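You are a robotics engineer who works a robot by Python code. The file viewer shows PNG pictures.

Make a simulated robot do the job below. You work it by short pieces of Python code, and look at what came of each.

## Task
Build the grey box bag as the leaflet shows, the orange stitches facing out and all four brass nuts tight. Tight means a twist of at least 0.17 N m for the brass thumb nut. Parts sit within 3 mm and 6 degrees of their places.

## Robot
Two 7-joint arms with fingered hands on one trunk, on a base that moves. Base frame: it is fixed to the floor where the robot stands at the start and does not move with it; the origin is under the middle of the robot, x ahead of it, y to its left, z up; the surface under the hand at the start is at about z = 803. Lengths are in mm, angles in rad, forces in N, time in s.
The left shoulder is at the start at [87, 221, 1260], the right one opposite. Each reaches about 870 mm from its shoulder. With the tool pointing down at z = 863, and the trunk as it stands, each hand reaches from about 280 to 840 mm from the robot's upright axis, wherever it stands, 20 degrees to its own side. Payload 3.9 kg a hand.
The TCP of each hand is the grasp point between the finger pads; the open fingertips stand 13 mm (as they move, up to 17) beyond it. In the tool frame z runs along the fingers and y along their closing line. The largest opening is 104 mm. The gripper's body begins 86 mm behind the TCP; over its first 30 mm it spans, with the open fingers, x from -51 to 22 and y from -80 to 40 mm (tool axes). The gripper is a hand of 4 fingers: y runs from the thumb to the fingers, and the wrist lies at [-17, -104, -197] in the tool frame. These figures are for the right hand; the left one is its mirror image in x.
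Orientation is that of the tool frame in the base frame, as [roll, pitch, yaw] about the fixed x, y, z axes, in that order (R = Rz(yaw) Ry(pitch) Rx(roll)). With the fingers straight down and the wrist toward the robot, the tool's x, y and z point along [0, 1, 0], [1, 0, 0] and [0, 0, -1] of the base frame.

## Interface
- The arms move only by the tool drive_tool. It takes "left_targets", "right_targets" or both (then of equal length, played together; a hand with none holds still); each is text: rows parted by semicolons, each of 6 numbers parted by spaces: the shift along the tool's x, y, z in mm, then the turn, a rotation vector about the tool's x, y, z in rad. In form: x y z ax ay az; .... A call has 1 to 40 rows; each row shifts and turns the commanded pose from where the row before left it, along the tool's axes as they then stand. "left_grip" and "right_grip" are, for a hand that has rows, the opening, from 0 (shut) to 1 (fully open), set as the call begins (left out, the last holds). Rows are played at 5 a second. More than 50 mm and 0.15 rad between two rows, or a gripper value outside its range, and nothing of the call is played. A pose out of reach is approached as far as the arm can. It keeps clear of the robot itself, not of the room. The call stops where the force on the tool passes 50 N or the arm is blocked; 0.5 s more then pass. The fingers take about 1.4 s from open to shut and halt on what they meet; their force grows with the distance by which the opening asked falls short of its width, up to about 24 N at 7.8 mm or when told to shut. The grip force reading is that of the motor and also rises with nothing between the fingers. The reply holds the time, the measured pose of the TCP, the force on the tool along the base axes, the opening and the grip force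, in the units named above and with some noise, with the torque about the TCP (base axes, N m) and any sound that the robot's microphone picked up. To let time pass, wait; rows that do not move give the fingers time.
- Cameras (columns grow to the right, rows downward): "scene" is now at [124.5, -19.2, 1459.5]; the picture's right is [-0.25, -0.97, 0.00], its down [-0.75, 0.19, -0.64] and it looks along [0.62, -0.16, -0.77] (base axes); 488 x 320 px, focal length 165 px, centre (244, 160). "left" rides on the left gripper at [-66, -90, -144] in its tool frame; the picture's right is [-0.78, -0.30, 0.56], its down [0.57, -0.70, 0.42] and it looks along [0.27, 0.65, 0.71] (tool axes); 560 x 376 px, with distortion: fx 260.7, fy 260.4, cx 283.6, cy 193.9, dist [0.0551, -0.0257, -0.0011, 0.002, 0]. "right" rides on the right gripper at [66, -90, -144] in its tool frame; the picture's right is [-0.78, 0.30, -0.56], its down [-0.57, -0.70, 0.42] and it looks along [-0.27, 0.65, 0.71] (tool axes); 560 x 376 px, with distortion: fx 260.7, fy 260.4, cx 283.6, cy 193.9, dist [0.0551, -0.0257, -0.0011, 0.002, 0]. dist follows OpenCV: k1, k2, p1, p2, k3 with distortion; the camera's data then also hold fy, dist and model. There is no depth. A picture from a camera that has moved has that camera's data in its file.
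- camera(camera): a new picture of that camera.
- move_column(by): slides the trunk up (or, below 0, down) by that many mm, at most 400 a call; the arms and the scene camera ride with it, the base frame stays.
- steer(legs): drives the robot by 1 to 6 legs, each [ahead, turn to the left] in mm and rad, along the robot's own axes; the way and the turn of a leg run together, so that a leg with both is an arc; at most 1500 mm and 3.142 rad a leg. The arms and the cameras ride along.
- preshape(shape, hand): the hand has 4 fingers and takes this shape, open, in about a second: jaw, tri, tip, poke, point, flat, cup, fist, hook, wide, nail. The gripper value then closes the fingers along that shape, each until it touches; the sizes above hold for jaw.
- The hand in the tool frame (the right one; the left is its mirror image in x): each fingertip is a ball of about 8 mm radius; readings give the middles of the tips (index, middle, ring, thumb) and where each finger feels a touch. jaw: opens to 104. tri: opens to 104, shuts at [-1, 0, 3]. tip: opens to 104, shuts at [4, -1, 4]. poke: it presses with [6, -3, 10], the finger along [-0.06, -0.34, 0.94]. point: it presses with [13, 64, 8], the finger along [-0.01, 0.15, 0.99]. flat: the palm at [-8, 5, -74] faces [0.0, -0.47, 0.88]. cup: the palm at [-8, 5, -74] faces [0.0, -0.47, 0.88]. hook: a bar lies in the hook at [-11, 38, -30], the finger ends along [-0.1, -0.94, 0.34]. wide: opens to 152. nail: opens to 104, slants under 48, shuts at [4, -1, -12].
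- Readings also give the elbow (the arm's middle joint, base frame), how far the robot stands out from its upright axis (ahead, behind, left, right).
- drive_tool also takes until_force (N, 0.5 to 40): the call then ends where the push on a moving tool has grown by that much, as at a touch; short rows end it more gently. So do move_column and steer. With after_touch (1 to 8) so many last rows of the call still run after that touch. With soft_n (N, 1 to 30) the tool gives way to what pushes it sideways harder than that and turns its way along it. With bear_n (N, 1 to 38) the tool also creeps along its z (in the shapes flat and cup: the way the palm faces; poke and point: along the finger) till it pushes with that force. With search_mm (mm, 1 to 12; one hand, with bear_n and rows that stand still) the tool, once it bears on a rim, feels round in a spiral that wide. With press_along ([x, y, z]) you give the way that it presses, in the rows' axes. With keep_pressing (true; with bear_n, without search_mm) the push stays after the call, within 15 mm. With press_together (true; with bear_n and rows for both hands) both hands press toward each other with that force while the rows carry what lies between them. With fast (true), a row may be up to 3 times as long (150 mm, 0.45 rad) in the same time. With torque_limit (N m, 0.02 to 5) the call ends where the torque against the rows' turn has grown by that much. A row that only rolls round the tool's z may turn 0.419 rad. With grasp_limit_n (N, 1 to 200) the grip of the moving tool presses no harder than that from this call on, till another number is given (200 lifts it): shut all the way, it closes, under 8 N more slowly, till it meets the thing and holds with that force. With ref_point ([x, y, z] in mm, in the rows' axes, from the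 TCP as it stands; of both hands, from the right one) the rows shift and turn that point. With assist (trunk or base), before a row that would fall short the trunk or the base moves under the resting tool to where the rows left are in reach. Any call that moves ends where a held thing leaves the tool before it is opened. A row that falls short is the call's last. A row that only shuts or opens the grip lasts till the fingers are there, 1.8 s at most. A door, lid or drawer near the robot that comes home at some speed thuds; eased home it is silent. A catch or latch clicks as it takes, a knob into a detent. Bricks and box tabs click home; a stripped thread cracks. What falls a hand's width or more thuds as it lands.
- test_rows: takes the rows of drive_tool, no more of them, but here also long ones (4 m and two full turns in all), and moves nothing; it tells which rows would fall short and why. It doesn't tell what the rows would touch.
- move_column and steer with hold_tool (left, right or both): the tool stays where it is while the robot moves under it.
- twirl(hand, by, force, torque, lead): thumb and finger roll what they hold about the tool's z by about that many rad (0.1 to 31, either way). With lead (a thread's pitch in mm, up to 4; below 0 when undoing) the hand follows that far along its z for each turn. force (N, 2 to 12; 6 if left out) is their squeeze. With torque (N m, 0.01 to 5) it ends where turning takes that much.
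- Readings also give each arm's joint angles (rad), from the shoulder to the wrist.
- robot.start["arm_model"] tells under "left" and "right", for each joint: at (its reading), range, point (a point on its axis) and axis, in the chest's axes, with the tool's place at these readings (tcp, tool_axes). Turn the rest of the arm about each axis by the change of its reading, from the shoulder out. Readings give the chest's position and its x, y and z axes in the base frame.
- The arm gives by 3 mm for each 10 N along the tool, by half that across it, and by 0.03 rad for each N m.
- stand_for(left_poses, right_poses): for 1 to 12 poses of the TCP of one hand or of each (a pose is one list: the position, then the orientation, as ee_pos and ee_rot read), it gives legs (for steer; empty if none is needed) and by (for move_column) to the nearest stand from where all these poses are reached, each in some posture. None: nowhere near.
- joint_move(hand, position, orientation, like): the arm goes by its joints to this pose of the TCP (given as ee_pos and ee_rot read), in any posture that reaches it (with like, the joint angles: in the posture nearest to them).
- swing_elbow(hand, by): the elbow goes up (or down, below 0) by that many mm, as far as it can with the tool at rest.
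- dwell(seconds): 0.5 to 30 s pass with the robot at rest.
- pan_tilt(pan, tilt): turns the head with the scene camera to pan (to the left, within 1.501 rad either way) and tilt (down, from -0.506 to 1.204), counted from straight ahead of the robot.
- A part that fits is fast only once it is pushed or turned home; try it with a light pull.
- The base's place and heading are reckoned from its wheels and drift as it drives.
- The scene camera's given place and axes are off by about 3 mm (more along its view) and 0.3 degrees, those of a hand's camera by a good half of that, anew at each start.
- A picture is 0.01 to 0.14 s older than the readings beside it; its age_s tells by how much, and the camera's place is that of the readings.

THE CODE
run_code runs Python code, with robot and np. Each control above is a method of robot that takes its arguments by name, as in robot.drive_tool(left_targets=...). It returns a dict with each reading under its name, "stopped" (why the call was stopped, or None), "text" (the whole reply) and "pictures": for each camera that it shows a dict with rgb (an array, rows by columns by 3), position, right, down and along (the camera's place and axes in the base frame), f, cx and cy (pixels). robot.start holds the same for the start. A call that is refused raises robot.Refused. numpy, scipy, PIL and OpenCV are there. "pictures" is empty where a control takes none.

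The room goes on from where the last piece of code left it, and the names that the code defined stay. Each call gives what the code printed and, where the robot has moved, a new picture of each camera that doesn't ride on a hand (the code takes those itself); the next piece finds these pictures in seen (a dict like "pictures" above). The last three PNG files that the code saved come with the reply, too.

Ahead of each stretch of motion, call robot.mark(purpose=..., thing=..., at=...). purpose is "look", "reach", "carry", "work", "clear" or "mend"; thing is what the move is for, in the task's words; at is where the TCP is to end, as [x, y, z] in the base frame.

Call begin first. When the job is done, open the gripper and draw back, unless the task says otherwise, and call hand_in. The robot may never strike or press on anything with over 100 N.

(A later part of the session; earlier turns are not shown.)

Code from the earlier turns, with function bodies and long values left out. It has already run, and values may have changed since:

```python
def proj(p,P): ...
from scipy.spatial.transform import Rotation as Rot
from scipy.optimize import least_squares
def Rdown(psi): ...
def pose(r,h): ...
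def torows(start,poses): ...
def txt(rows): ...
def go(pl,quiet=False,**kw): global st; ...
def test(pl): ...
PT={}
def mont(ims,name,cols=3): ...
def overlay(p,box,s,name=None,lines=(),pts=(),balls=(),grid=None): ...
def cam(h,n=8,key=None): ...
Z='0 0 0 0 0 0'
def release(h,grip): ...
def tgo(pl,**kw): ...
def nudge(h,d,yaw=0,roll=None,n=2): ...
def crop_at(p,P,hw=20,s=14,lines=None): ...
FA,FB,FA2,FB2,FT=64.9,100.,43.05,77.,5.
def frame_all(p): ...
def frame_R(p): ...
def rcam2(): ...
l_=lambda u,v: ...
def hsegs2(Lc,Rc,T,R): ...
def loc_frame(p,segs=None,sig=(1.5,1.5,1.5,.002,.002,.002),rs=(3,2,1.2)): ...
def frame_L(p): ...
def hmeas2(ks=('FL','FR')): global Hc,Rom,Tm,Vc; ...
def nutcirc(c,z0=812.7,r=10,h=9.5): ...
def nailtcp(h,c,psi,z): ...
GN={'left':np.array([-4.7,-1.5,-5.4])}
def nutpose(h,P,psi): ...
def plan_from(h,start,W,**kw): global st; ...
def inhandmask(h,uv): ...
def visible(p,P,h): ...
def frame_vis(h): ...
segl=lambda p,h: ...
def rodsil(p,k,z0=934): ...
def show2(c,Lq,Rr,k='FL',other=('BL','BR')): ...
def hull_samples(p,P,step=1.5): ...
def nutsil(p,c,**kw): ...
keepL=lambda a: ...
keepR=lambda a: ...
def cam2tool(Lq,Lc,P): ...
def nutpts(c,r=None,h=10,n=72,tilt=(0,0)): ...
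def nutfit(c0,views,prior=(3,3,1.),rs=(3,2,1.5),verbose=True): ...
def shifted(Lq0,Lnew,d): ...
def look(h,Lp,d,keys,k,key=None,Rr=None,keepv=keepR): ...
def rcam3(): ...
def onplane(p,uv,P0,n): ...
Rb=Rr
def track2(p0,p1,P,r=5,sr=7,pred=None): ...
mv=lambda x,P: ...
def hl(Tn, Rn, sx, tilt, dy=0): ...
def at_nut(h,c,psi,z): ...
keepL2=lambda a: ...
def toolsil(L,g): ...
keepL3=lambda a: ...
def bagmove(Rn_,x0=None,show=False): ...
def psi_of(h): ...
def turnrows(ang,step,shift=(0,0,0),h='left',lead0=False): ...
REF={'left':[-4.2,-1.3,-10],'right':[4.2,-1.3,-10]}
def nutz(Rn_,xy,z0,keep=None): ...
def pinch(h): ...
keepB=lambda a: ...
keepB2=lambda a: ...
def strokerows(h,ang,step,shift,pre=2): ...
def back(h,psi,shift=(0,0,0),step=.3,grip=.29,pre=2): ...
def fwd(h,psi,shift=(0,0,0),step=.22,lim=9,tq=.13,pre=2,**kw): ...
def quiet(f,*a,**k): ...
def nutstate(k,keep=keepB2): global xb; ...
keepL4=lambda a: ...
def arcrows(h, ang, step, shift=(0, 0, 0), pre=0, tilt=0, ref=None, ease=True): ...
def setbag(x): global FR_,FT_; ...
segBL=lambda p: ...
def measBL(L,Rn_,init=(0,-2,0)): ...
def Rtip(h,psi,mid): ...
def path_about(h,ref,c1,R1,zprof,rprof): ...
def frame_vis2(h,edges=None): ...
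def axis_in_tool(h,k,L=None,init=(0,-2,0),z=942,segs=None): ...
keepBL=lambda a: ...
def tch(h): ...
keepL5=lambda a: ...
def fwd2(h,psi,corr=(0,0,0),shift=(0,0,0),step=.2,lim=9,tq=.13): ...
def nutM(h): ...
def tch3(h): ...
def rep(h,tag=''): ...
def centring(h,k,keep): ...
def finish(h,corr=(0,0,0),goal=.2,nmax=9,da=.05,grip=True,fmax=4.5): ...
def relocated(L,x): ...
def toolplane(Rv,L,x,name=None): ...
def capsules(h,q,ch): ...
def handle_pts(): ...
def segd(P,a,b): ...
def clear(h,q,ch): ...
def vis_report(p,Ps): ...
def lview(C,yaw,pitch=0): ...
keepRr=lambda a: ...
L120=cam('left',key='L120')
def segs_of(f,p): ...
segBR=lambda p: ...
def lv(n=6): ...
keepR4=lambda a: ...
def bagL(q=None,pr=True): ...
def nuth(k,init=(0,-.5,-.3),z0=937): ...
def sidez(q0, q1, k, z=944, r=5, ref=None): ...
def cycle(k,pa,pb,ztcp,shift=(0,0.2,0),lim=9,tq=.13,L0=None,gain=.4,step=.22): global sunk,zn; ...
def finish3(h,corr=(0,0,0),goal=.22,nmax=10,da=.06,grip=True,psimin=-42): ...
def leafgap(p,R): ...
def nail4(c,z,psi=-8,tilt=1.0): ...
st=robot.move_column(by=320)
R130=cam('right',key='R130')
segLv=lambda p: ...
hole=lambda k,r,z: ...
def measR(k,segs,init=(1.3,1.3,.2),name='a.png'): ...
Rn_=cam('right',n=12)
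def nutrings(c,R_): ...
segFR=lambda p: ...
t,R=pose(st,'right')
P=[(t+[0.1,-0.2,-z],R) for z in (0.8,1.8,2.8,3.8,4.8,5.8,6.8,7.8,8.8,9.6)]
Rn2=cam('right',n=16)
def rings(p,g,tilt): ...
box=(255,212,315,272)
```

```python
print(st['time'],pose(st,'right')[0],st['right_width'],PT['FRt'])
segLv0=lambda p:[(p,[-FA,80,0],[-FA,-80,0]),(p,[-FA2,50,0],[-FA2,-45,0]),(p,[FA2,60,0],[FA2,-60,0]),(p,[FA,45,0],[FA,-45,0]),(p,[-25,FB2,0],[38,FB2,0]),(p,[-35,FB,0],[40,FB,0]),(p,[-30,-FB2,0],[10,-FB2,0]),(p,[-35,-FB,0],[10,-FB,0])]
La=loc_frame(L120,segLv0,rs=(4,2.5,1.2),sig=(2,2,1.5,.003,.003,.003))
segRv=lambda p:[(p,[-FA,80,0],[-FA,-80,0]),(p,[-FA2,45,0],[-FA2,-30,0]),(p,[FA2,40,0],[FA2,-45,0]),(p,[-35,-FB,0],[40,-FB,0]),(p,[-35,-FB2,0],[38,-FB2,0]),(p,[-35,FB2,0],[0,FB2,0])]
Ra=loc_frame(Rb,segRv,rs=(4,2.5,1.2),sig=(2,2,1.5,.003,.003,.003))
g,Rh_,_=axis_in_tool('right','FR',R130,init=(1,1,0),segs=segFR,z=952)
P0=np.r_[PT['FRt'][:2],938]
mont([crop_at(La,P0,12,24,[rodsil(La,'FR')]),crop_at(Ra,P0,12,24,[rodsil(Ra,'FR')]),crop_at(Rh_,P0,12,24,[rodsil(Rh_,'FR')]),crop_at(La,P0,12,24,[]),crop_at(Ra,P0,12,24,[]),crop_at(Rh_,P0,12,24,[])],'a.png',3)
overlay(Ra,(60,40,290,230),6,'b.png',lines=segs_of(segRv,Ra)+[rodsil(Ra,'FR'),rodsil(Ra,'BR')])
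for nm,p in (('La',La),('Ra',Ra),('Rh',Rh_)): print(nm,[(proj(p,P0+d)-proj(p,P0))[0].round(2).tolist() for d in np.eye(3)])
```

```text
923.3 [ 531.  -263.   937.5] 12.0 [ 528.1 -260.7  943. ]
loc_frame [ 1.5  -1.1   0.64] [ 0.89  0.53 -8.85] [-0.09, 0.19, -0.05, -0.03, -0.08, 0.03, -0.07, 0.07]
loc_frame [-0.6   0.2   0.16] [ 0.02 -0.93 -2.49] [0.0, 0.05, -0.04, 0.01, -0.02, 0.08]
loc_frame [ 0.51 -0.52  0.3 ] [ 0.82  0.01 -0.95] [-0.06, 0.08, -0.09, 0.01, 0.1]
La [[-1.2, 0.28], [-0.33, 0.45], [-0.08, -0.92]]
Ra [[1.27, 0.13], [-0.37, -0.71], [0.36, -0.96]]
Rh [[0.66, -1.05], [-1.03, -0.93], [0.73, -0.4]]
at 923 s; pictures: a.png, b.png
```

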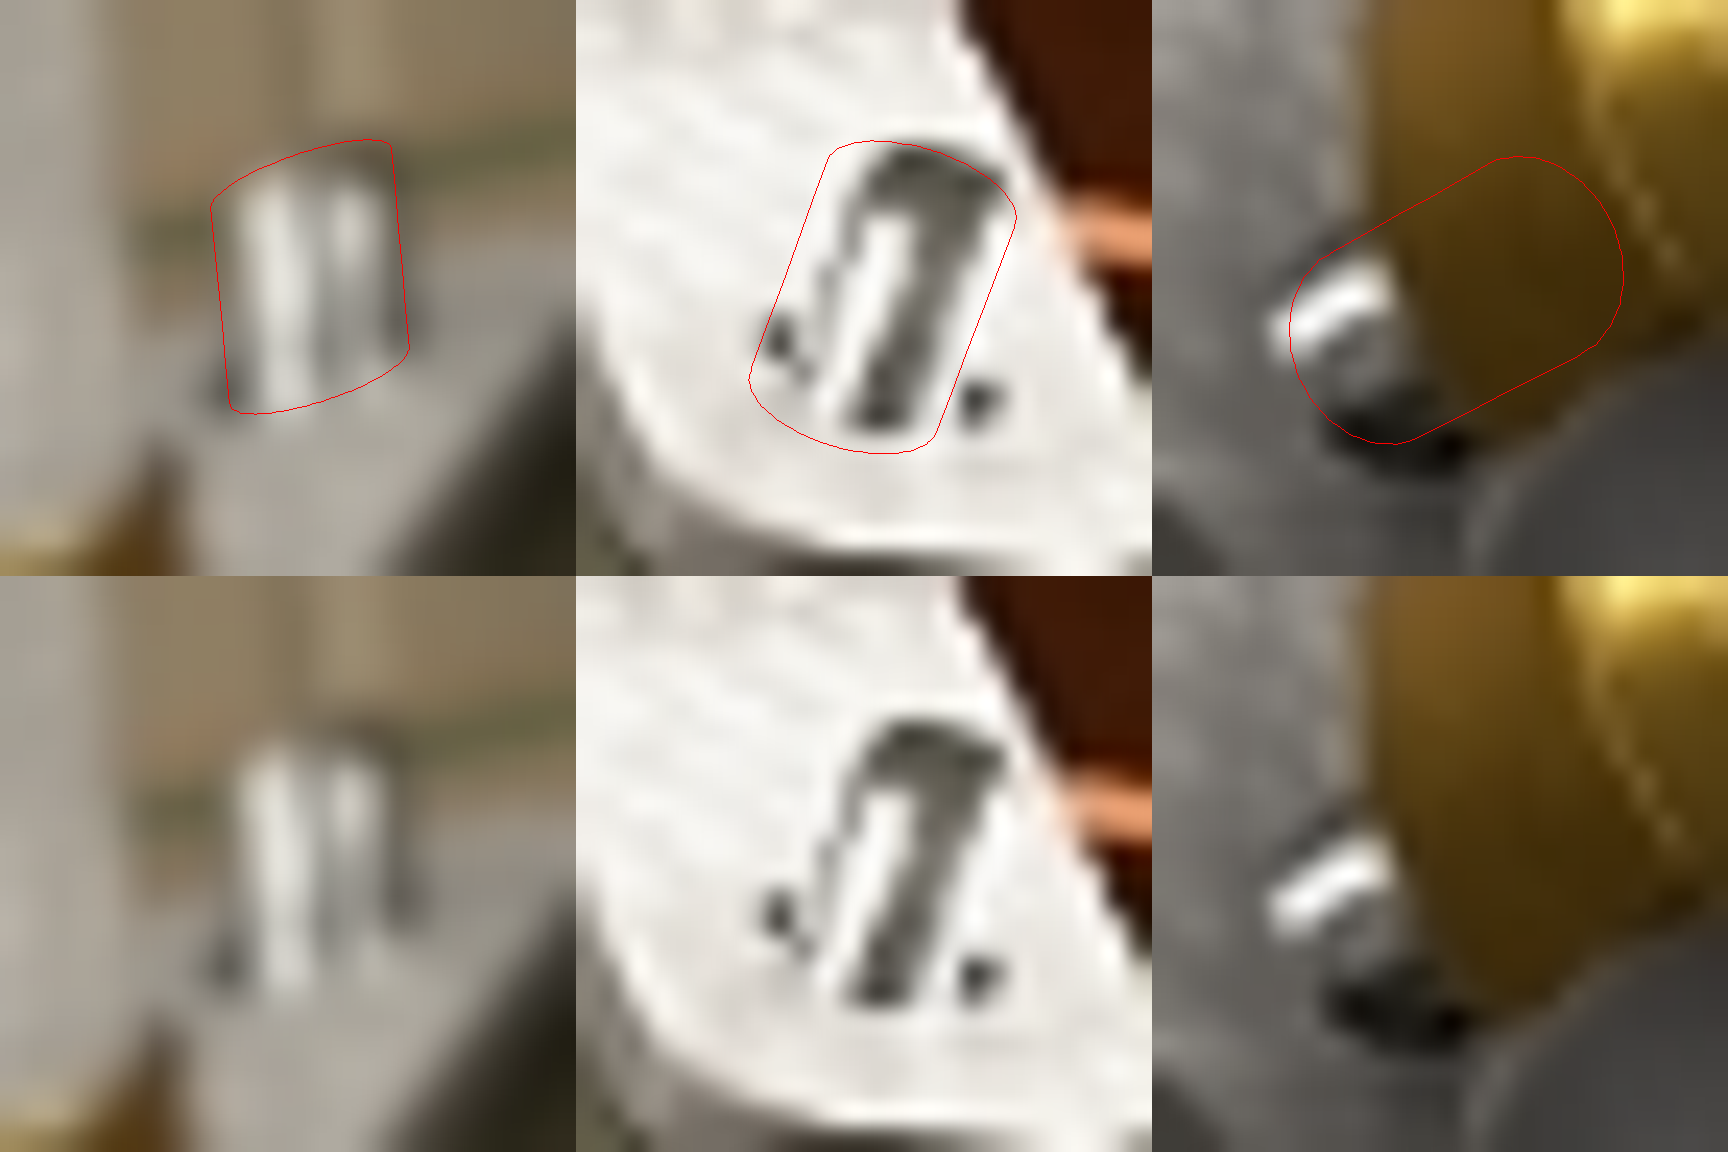

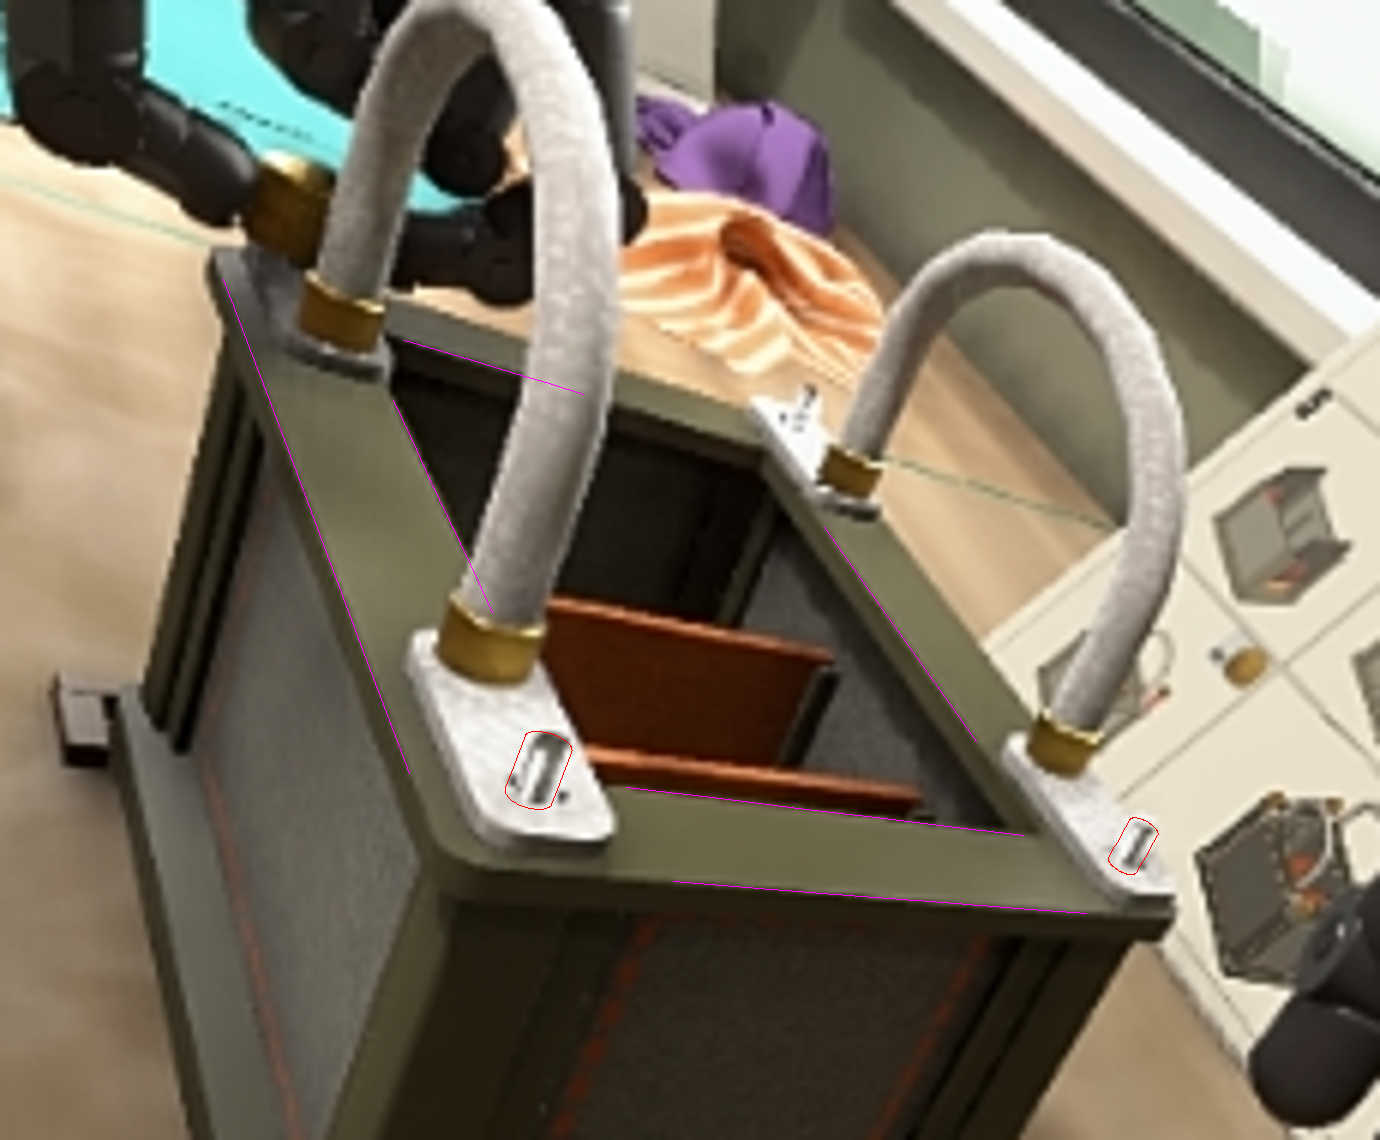

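```python
def ringpts(x,r,z,a):
    # x: middle of the nut in the tool frame and its tilt about tool x, y (deg)
    Rt=Rot.from_rotvec(np.radians([x[3],x[4],0])).as_matrix()
    return np.c_[r*np.cos(a),r*np.sin(a),np.full(len(a),7.-z)]@Rt.T+x[:3]
def tproj(p,P):
    t,R=p['ee']; return proj(p,t+P@R.T)
x0=np.array([4.5,-2.2,-12.6,0,0.])
# what angles of each ring are in plain view
ims=[]
for p in (R130,Rn2):
    im=overlay(p,box,15); from PIL import ImageDraw; d=ImageDraw.Draw(im)
    for r,z,col in ((10.9,0,(0,255,255)),(10.9,9.7,(255,0,0)),(8.6,13.8,(0,255,0))):
        a=np.radians(np.arange(0,360,15)); uv=(tproj(p,ringpts(x0,r,z,a))-[box[0]-.5,box[1]-.5])*15
        for (u,v),aa in zip(uv,np.arange(0,360,15)):
            d.ellipse([u-2,v-2,u+2,v+2],fill=col)
            if aa%45==0: d.text((u+4,v),str(aa),fill=col)
    ims.append(im)
mont(ims,'a.png',2)
```

```text
at 923 s; pictures: a.png
```

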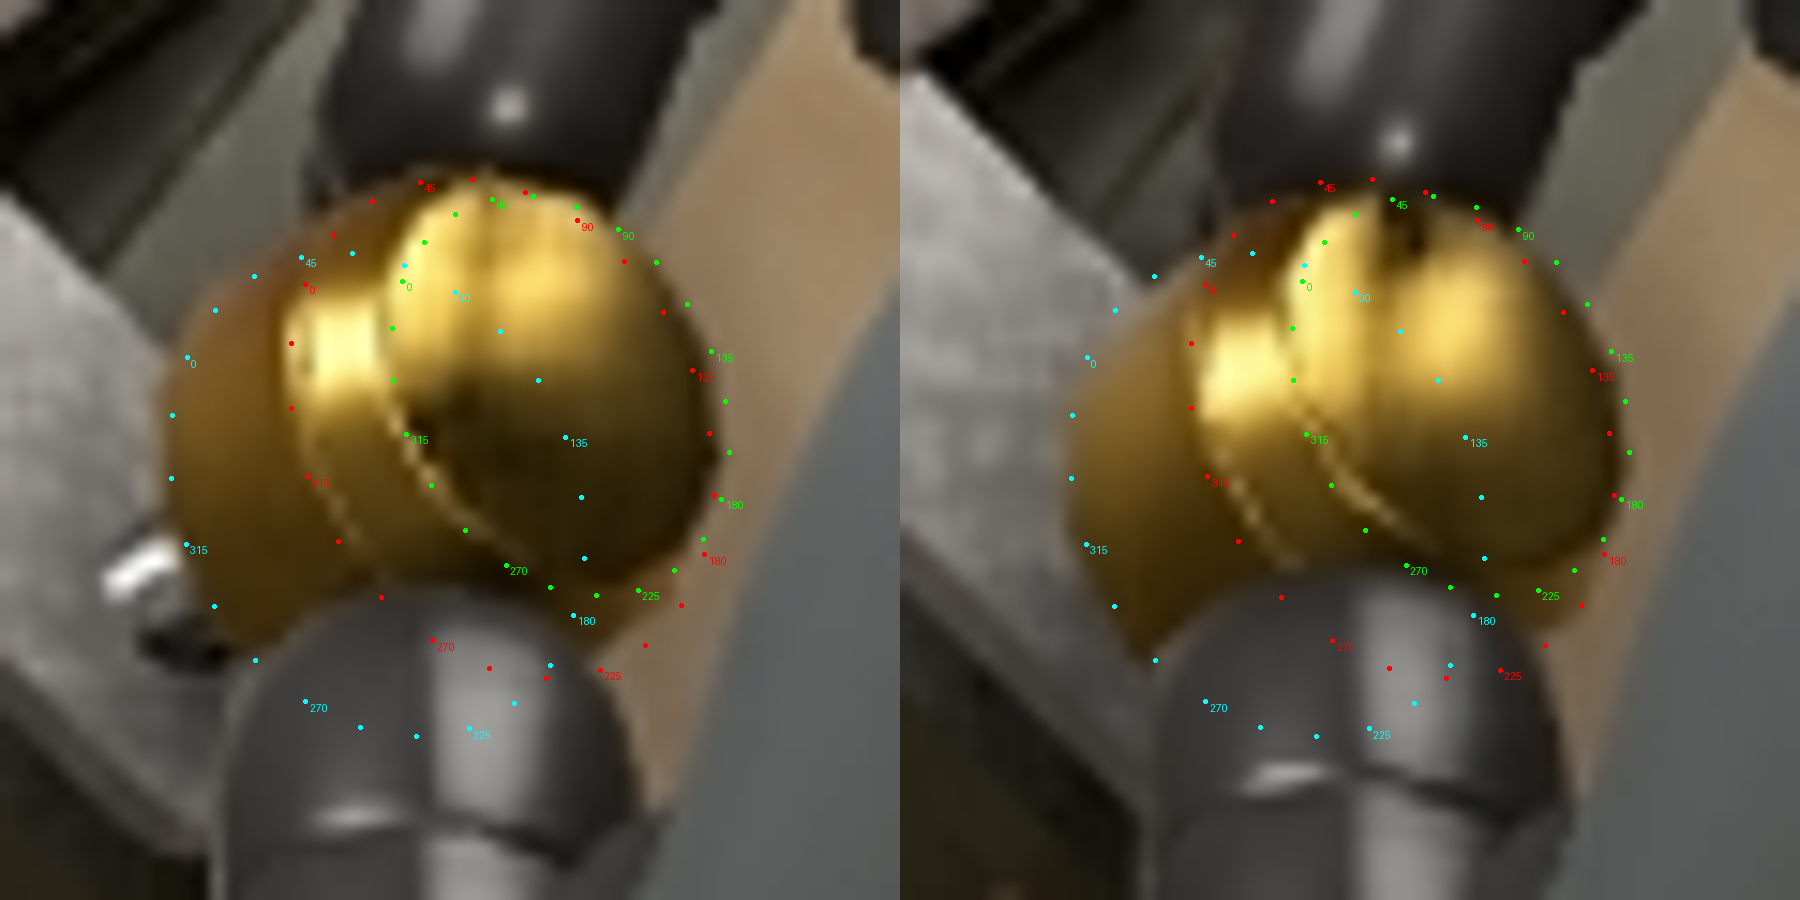

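```python
A_=[[(225,285),(190,325),(160,380),(160,450),(175,520),(200,590),(235,645)],
    [(295,300),(283,345),(295,420),(320,490),(355,545),(375,568),(385,190),(430,168),(690,560),(660,600),(610,635)],
    [(430,210),(395,260),(383,330),(395,415),(425,475),(470,525),(520,562),(600,585),(660,562),(705,500),(720,440),(700,345),(650,265),(590,205),(530,185),(480,180)]]
B_=[[(1120,322),(1090,365),(1063,425),(1062,490),(1075,560),(1105,620),(1138,665)],
    [(1190,310),(1195,380),(1210,440),(1240,490),(1270,540),(1295,565),(1270,215),(1310,195),(1595,565),(1580,605),(1545,635)],
    [(1330,210),(1295,255),(1282,320),(1295,400),(1325,450),(1360,495),(1400,527),(1440,548),(1520,575),(1575,555),(1612,505),(1622,440),(1605,355),(1570,290),(1515,235),(1450,203)]]
touv=lambda L,dx:[(np.array(l,float)-[dx,0])/15+[box[0]-.5,box[1]-.5] for l in L]
aa=np.linspace(0,2*np.pi,720,endpoint=False)
def resid(p,U,x,prof):
    out=[]
    for u,(r,z) in zip(U,prof):
        C=tproj(p,ringpts(x,r,z,aa)); cen=C.mean(0); D=np.linalg.norm(u[:,None]-C[None],axis=2); j=D.argmin(1)
        tg=C[(j+1)%720]-C[j-1]; n=np.c_[tg[:,1],-tg[:,0]]; n/=np.linalg.norm(n,axis=1,keepdims=True); out.append(((u-C[j])*n).sum(1))
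    return np.concatenate(out)
UA,UB=touv(A_,0),touv(B_,900)
def f(v):
    prof=[(v[0],0),(v[0],v[1]),(v[2],v[3])]
    return np.r_[resid(R130,UA,v[4:9],prof)/.35,resid(Rn2,UB,v[9:14],prof)/.35,(v[6]+12.6)/.2,(v[11]+13.2)/.6,v[7:9]/4,(v[3]-13.7)/.4]
s_=least_squares(f,np.r_[10.9,9.7,8.6,13.8,x0,x0],diff_step=None,x_scale=1.); v=s_.x; sd=np.sqrt(np.diag(np.linalg.inv(s_.jac.T@s_.jac)))
print('profile',v[:4].round(2),'before',v[4:9].round(2),'now',v[9:].round(2),'sd',sd[9:].round(2),'rms',np.sqrt(np.mean(s_.fun**2)).round(2))
for x in (v[4:9],v[9:]):
    Rt=Rot.from_rotvec(np.radians([x[3],x[4],0])).as_matrix(); print('mouth',(x[:3]+Rt@[0,0,7]).round(2),'axis down',Rt[:,2].round(3))
g,Rq,_=axis_in_tool('right','FR',Rn2,init=(.5,0,0),segs=segFR,z=943); print('tip in tool',g)
```

```text
profile [10.58 10.47  8.64 14.19] before [  5.43  -2.37 -12.6    1.38   0.24] now [  5.27  -3.57 -13.32   8.6   -2.32] sd [0.23 0.34 0.49 0.78 0.6 ] rms 0.62
mouth [ 5.46 -2.53 -5.6 ] axis down [ 0.   -0.02  1.  ]
mouth [ 4.99 -4.62 -6.4 ] axis down [-0.04 -0.15  0.99]
loc_frame [ 0.09 -0.81  0.07] [ 0.86  0.18 -0.79] [-0.06, 0.08, -0.07, 0.14, 0.21]
tip in tool [ 3.63 -2.84 -5.48]
at 923 s; pictures: none, as the robot has not moved
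```

```python
mouth=np.array([4.3,-4.4,-6.4]); ax=np.array([-.035,-.135,1.]); ax/=np.linalg.norm(ax)
t,R=pose(st,'right'); a_=R@ax; rv=np.cross(a_,[0,0,-1.]); R1=Rot.from_rotvec(rv/np.linalg.norm(rv)*np.arcsin(np.linalg.norm(rv))).as_matrix()@R
m0=t+R@mouth; d=R@(np.array([3.63,-2.84,0])-[mouth[0],mouth[1],0]); print(d,R1@ax)
robot.mark(purpose='mend',thing='last brass nut, tilted in the pinch',at=(m0+d-R1@mouth-[0,0,6]).tolist())
rows=path_about('right',mouth,m0+[d[0],d[1],1.8],R1,[.8,1,1,1,1],[.08,.35,.68,.92,1])
tgo({'right_targets':rows+'; '+Z+'; '+Z},quiet=True); rep('right'); print(st['right_fingertips'],st.get('right_touch'))
GN['right']=mouth.copy(); REF['right']=[4.3,-4.0,-10]
Rq,c=measR('FR',segFR,init=(0,-.5,0))
Rn3=cam('right',n=16)
mont([overlay(p,box,15) for p in (Rn2,Rn3)],'b.png',2)
```

```text
[ 1.65 -0.38 -0.  ] [-0. -0. -1.]
 t 924.9 psi 10.1 pinch [ 531.  -260.1  938.8] F [-0.2, 0.2, 0.1] M [0.0, -0.02, 0.01] w 11.9 g 4.2   []
[[7.9, 11.1, -12.1], [-10.9, -3.6, -56.2], [-30.1, -5.0, -62.3], [-0.3, -15.7, -12.7]] [[4.6, 7.1, -8.0], None, None, [0.6, -13.1, -12.7]]
loc_frame [ 0.25 -0.22 -0.03] [ 0.57  0.21 -0.35] [-0.04, 0.06, -0.05, 0.04, 0.1]
nut [ 529.13 -261.81  944.9 ] bias [0.14] [52]
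offset [ 1.03 -1.11  1.9 ] tool [ 3.83 -3.98 -6.44] pred [ 0.58 -0.74  1.87]
at 925 s; pictures: scene, a.png, b.png
```

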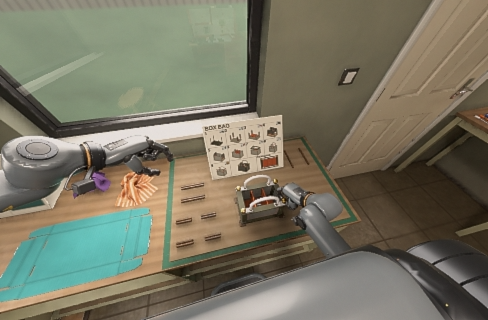

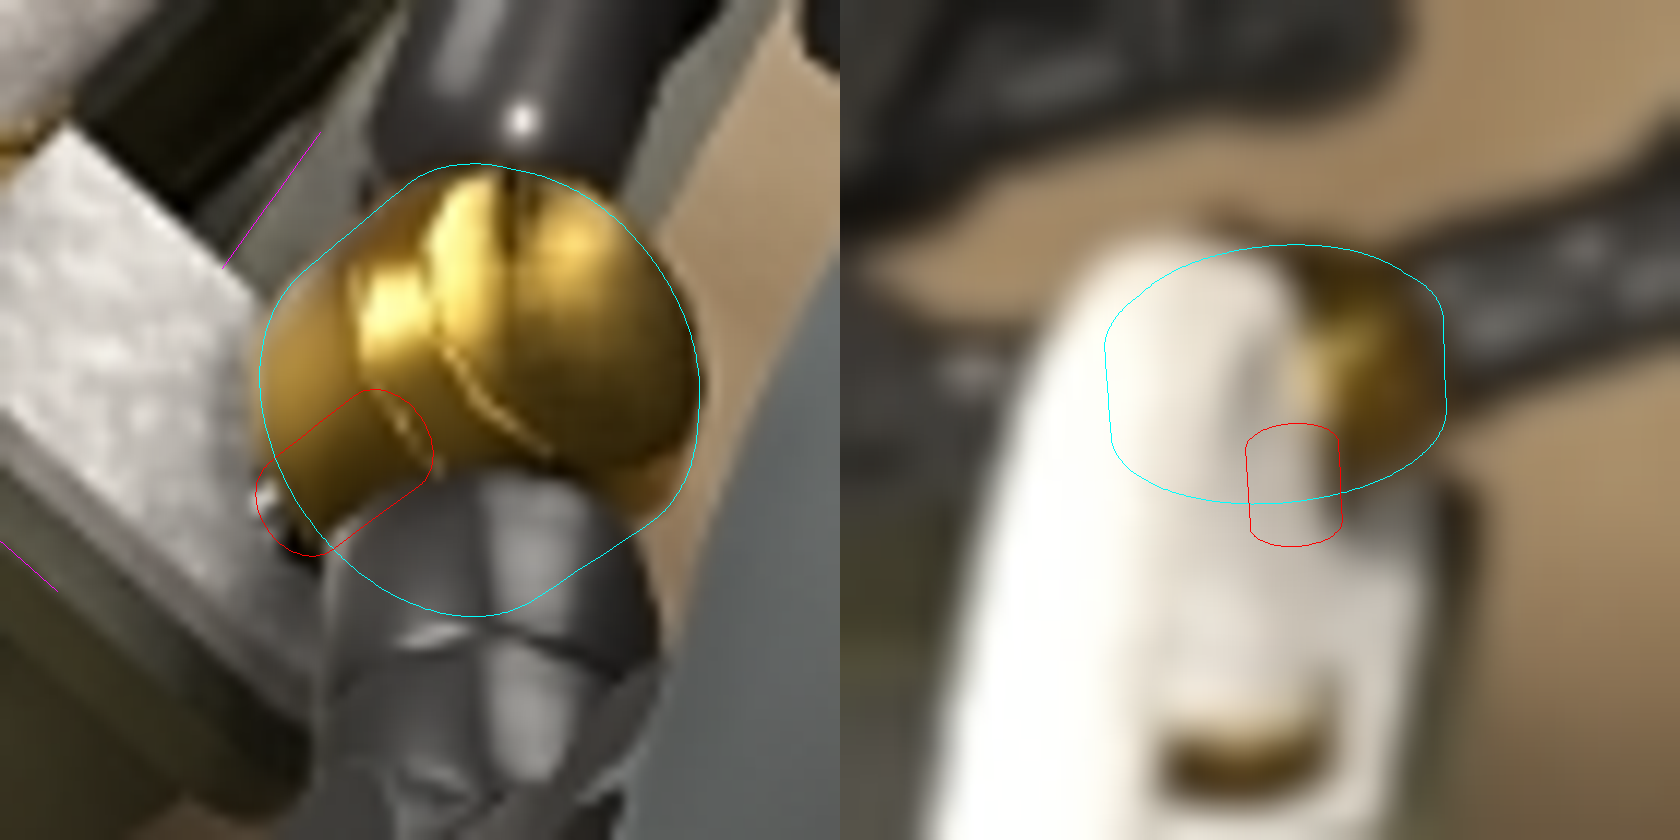

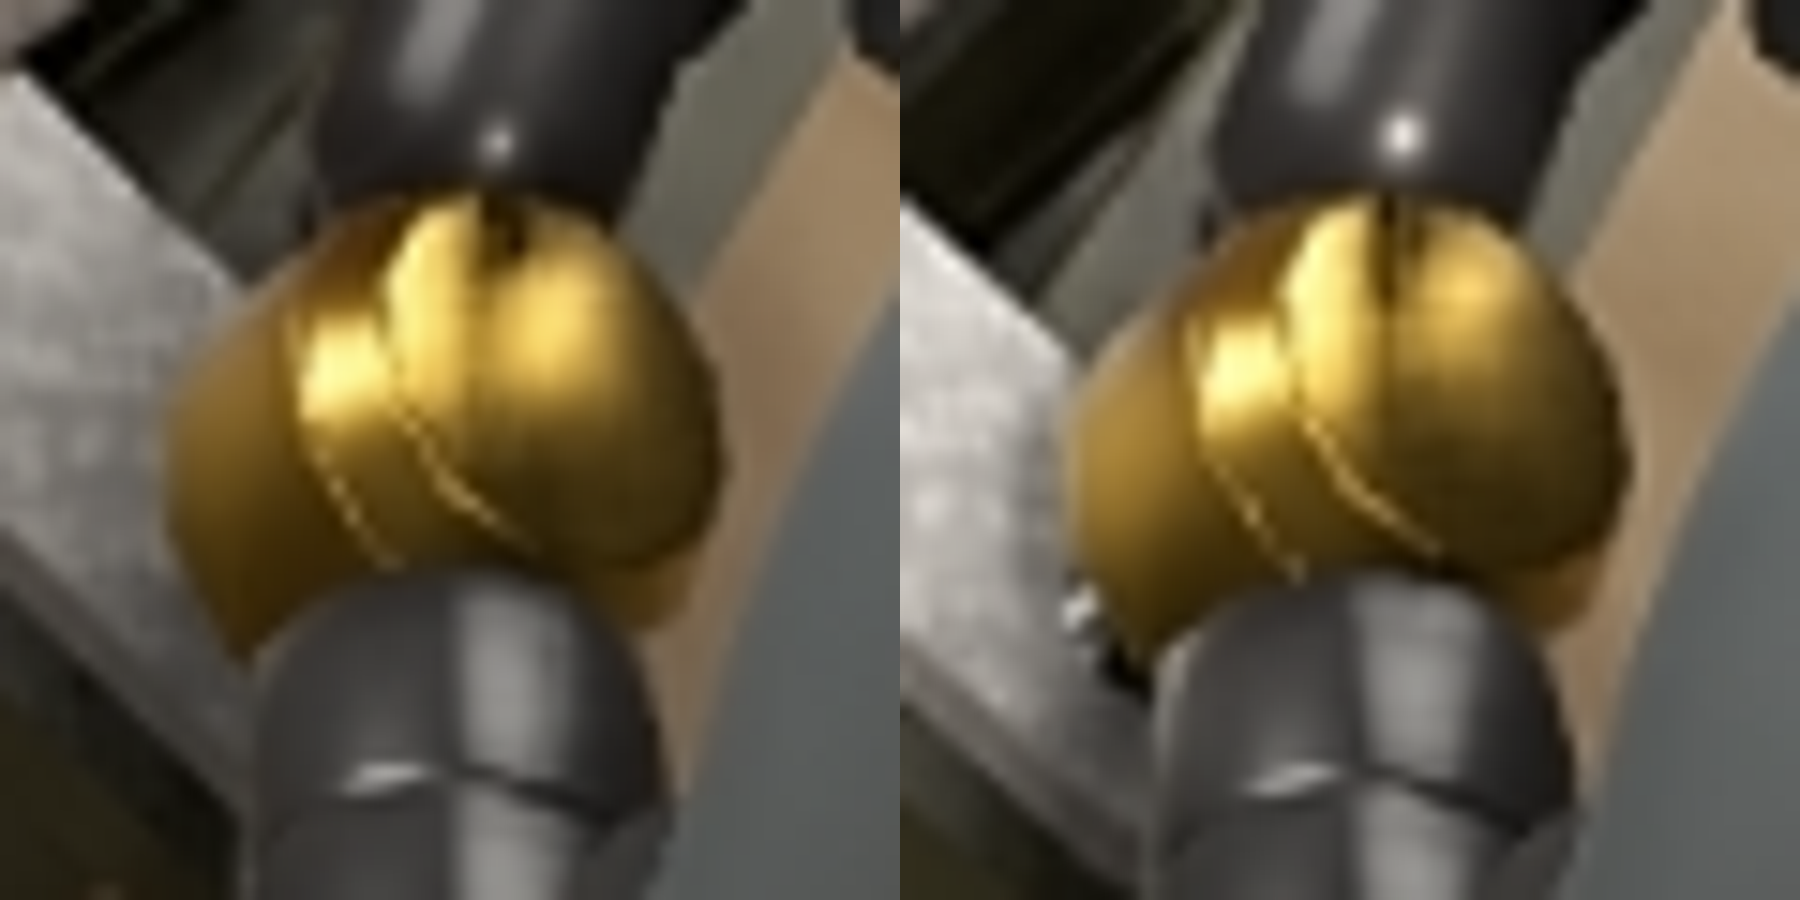

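```python
nudge('right',(-0.6,0.7,-0.7),n=2)
Rq,c=measR('FR',segFR,init=(0,-.3,0))
```

```text
t 925.5 stopped None
right [ 532.3 -262.1  939.6] [3.006, -0.035, 1.752] F [-0.2  0.2  0.1] M [0.0, 0.02, 0.03] w 11.9 g 4.7
right joints allow a turn about the tool's z of: [0.524, -4.887]
right_mean force [0.2, -0.27, -0.21]
right_touch [[5.3, 7.3, -8.0], None, None, [1.2, -12.3, -12.6]]
loc_frame [ 1.44 -1.51 -0.49] [ 0.66  0.53 -1.22] [-0.05, 0.07, -0.04, 0.04, 0.08]
nut [ 528.14 -261.25  945.03] bias [0.17] [51]
offset [ 0.04 -0.55  2.03] tool [ 3.87 -4.06 -6.49] pred [-0.24 -0.13  2.  ]
at 926 s; pictures: scene, a.png
```

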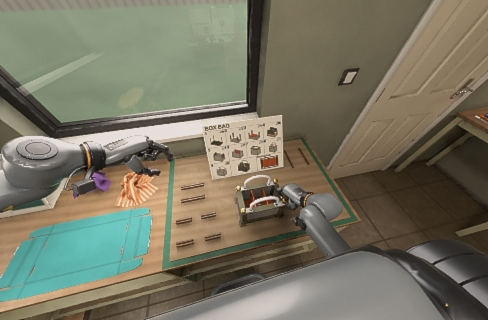

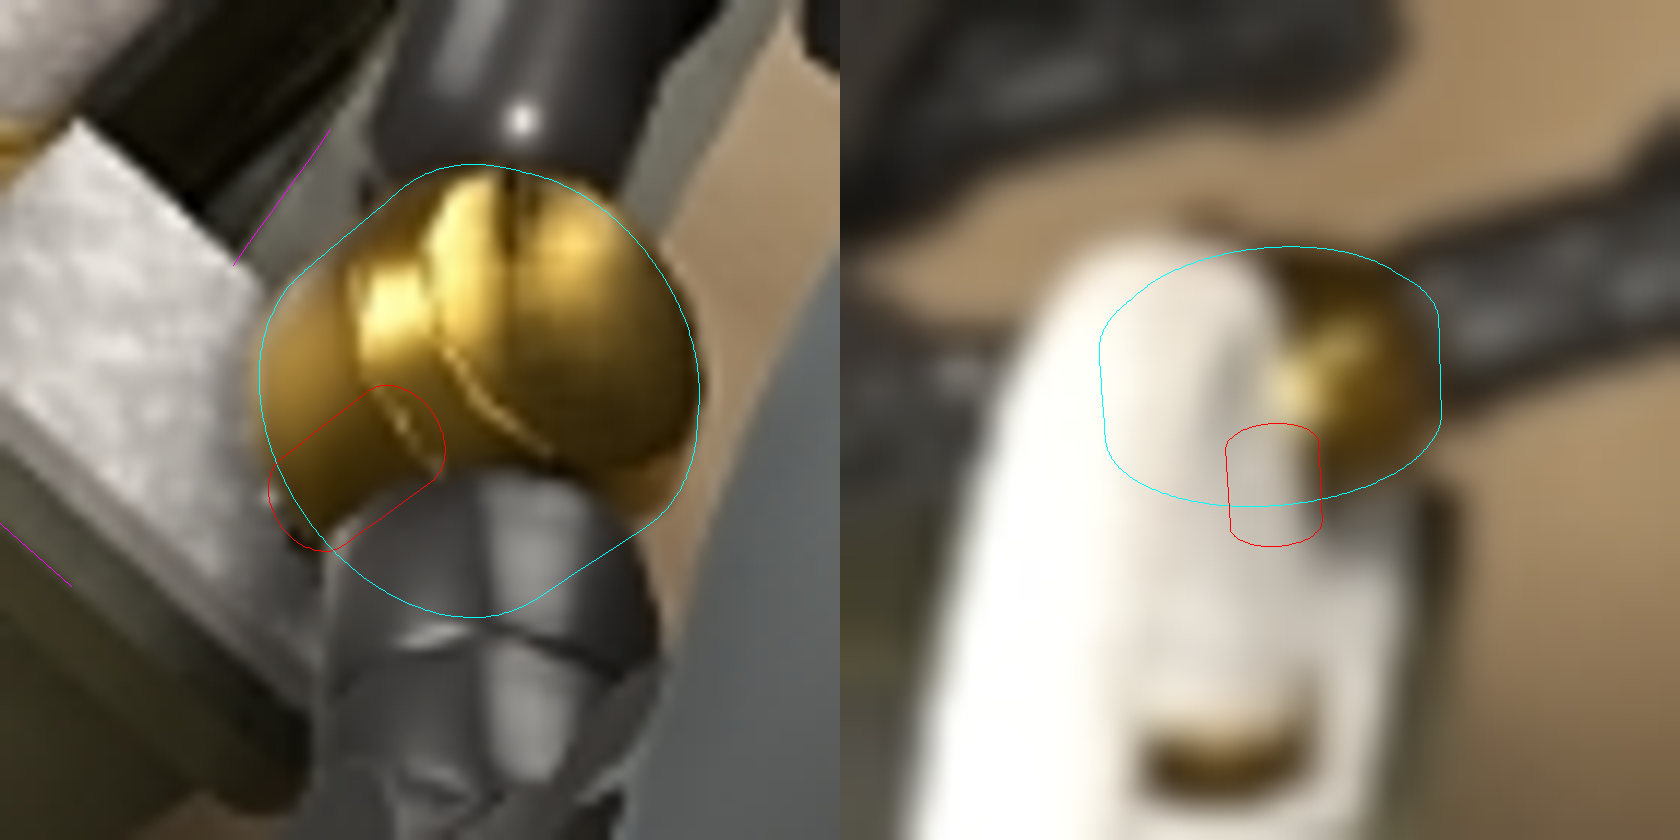

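```python
robot.mark(purpose='carry',thing='last brass nut',at=(pose(st,'right')[0]-[0,0,7]).tolist())
t,R=pose(st,'right')
P=[(t+[0.2,0.0,-z],R) for z in (0.7,1.4,2.1,2.8,3.6,4.6,5.6,6.6,7.6,8.6,9.4)]
go({'right_targets':txt(torows((t,R),P))},until_force=2,quiet=True); rep('right'); print(st['right_fingertips'],st.get('right_touch'))
Rq,c=measR('FR',segFR,init=(0.5,-.8,0))
```

```text
t 927.7 psi 10.1 pinch [ 528.4 -259.3  932.9] F [0.3, 0.1, 0.2] M [0.01, -0.03, 0.0] w 10.8 g 5.0 stopped in row 8 (right hand): the force on the tool changed by as much as was asked; the  {'stopped in row 8 (right hand)': "the force on the tool changed by as much as was asked; the commanded pose now lies on the row's line, as far along as the tool got"} 
[[7.9, 11.1, -12.1], [-10.9, -3.6, -56.2], [-30.1, -5.0, -62.3], [0.7, -16.8, -13.3]] [[2.9, 5.4, -5.8], None, None, [1.0, -14.1, -11.7]]
loc_frame [0.12 0.04 0.31] [ 1.55 -0.   -1.07] [-0.05, 0.08, -0.1, 0.15, 0.28]
nut [ 526.94 -260.73  939.52] bias [0.23] [55]
offset [-1.16 -0.03 -3.48] tool [ 4.14 -5.29 -6.61] pred [-0.26  0.23 -3.5 ]
at 928 s; pictures: scene, a.png
```

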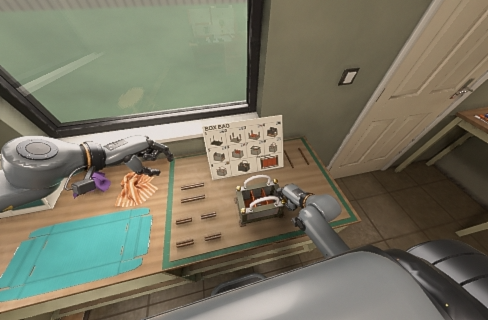

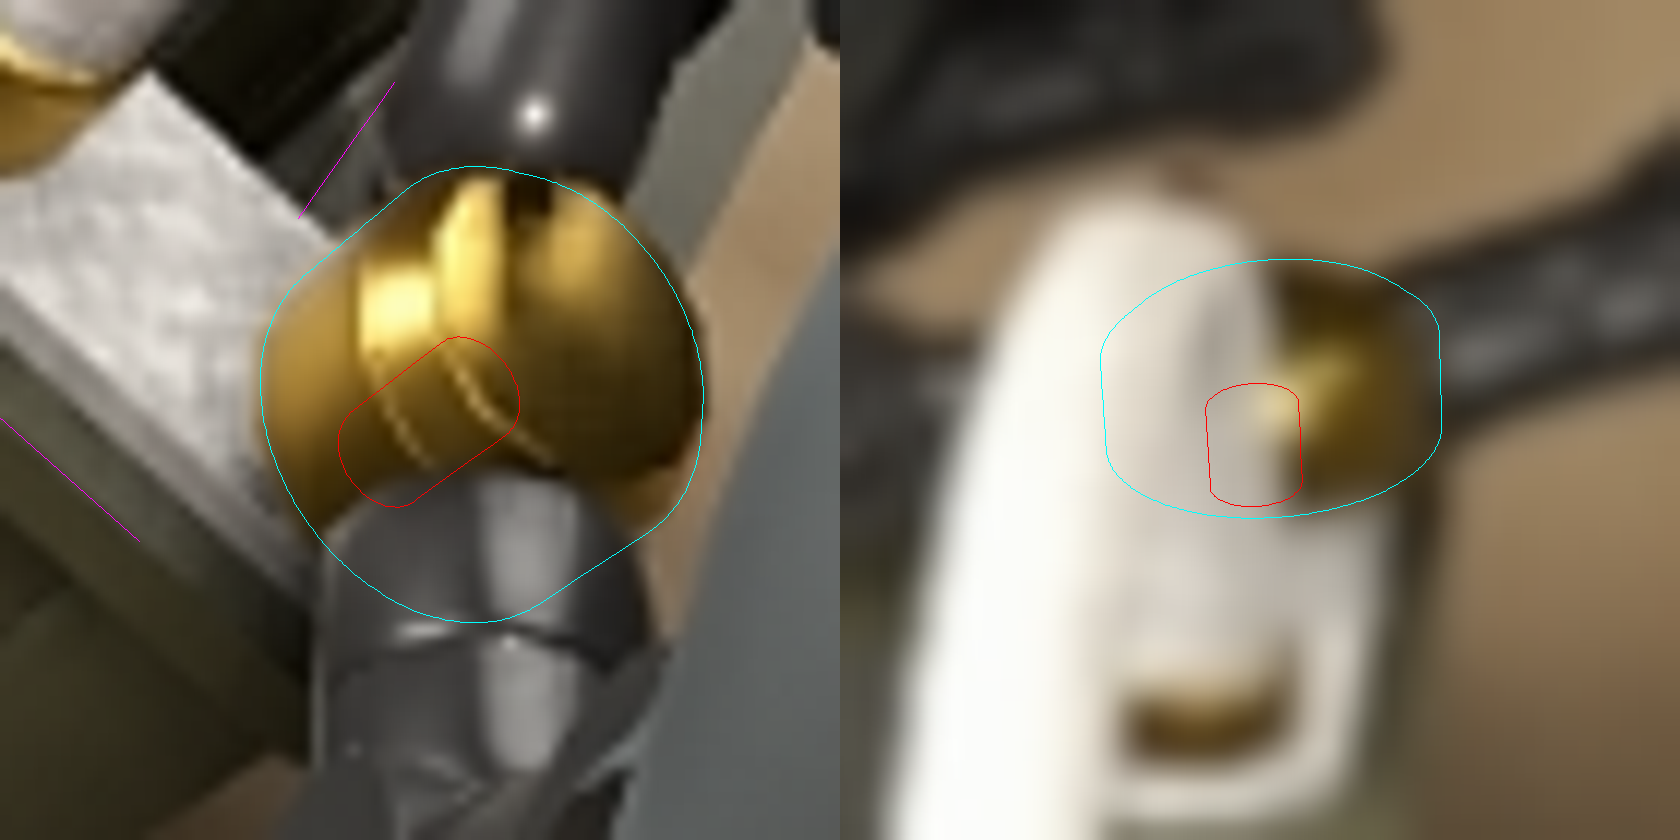

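```python
robot.mark(purpose='reach',thing='last brass nut, with three fingers',at=[528,-259,949])
release('right',0.30); rep('right','open'); print(st['right_fingertips'],st.get('right_touch'))
Rc=cam('right',n=12); g,Rq,_=axis_in_tool('right','FR',Rc,init=(.2,0,0),segs=segFR,z=938)
c=nutfit(np.r_[PT['FRt'][:2],938.3],[(Rq,keepR4)],prior=(.5,.5,2)); print(c-PT['FRt'],cam2tool(Rq,Rc,c))
Lq=lv()
mont([crop_at(Rq,c+[0,0,3],35,12,[nutsil(Rq,c)]),crop_at(Lq,c+[0,0,0],21,20,[nutsil(Lq,c)])],'a.png',2)
t,R=Rc['ee']; print('axis in readings',t+R@cam2tool(Rq,Rc,c))
```

```text
open t 929.2 psi 10.1 pinch [ 528.3 -259.4  933. ] F [0.2, -0.9, -0.5] M [0.03, -0.04, 0.02] w 31.6 g 0.0   []
[[8.7, 23.8, -12.0], [-11.4, -3.7, -47.2], [-29.6, -7.4, -55.1], [-0.2, -24.2, -13.1]] None
loc_frame [ 0.49 -0.58  0.22] [ 1.36 -0.   -1.23] [-0.05, 0.05, -0.09, 0.13, 0.08]
nut [ 528.03 -260.52  938.56] bias [0.34] [47]
[-0.07  0.18 -4.44] [ 4.07 -4.3  -5.49]
axis in readings [ 527.38 -259.97  938.39]
at 929 s; pictures: scene, a.png
```

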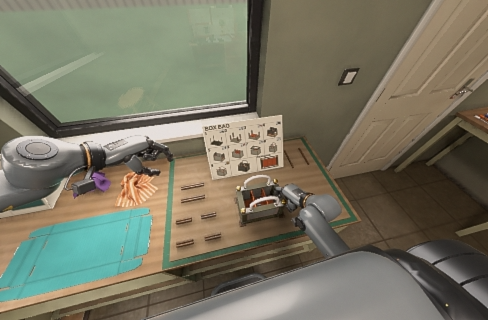

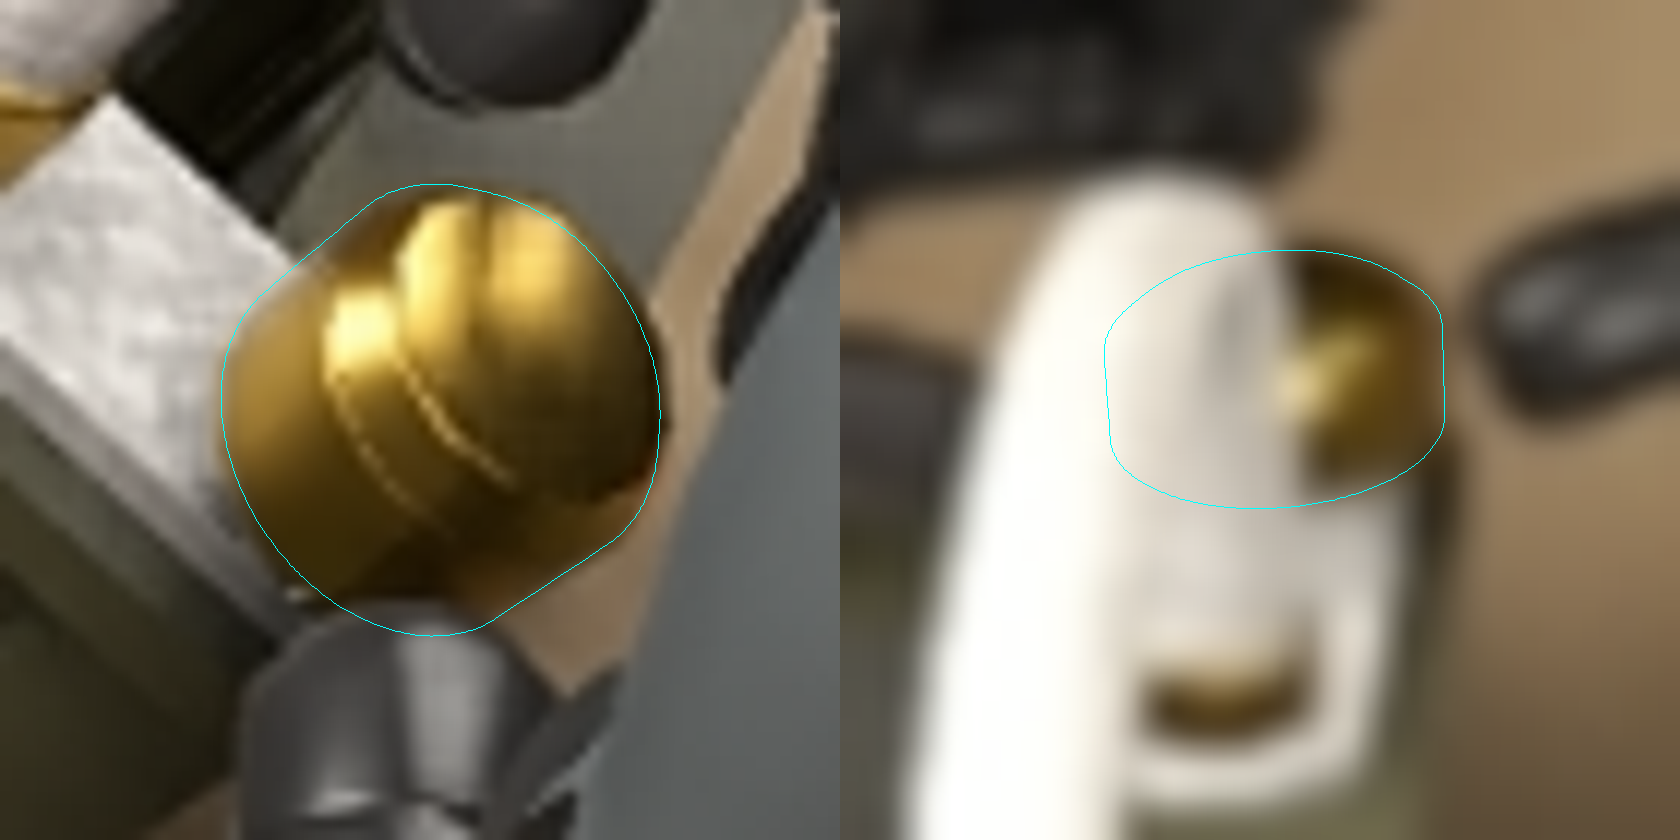

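```python
cn=np.array([527.7,-259.8])
rows=path_about('right',[4.1,-3,0],[*cn,969],Rdown(8),[.05,.2,.45,.72,.92,1],[.02,.1,.35,.65,.9,1])
tgo({'right_targets':rows},quiet=True); rep('right','up')
st=robot.preshape(shape='tri',hand='right')
REF['right']=[-0.9,1.2,3]
rows=path_about('right',[-0.9,1.2,0],[*cn,949.0],Rdown(22),[0,0,.02,.1,.3,.6,.88,1],[.06,.2,.38,.56,.74,.88,.97,1])
tgo({'right_targets':rows+'; '+Z+'; '+Z},right_grip=0.28,quiet=True); rep('right','down'); print(st['right_fingertips'],st.get('right_touch'),st['right_joint angles'])
def nuth(k,init=(0.3,-.5,0),z0=937,segs=None):
    Rc=cam('right',n=8); g,Rq,_=quiet(axis_in_tool,'right',k,Rc,init=init,z=z0,segs=segs)
    c=nutfit(np.r_[PT[k+'t'][:2],z0],[(Rq,keepR4)],prior=(.4,.4,2),verbose=False); g2=cam2tool(Rq,Rc,c)
    print('   axis',g.round(1),'nut',g2.round(1),'z %.1f'%c[2],'cam',(Rq['position']-Rc['position']).round(1)); return g2,Rq,c
g,Rq,c=nuth('FR',z0=938.4); LFR0=lv(12); q,d0,a0=bagL()
mont([overlay(Rq,(0,0,400,376),2.5,lines=[nutsil(Rq,c)]+segs_of(frame_vis2('right'),Rq)),crop_at(LFR0,c+[0,0,0],28,15,[nutsil(LFR0,c)])],'a.png',2)
test({'right_targets':strokerows('right',np.radians(72),.22,(0,0,0),2)})
```

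```text
up t 930.7 psi 7.9 pinch [ 525.5 -259.8  969.4] F [-0.1, 0.7, -0.2] M [-0.01, 0.0, 0.0] w 31.6 g 0.1   []
down t 933.8 psi 21.7 pinch [ 528.5 -259.1  949.6] F [0.1, 0.4, -0.4] M [0.0, 0.02, 0.01] w 28.8 g 0.0   []
[[9.3, 21.5, 3.4], [-10.2, 23.8, 3.8], [-29.6, -7.4, -55.1], [-0.5, -22.7, 2.3]] None [-0.525, 0.562, -0.213, 2.279, 0.415, -0.962, -0.028]
   axis [-1.5 -0.1 10.5] nut [-1.6 -0.2 10.9] z 938.1 cam [ 0.6 -0.5 -0.6]
   frame moved [-0.2  0.8  1. ] deg [0.28 0.16 0.1 ]
9 rows: every row is in reach
right fingertips at the last pose, as now bent (base frame): [[548.0, -270.0, 945.0], [533.0, -283.0, 945.0], [500.0, -273.0, 1003.0], [512.0, -241.0, 946.0]]
at 934 s; pictures: scene, a.png
```

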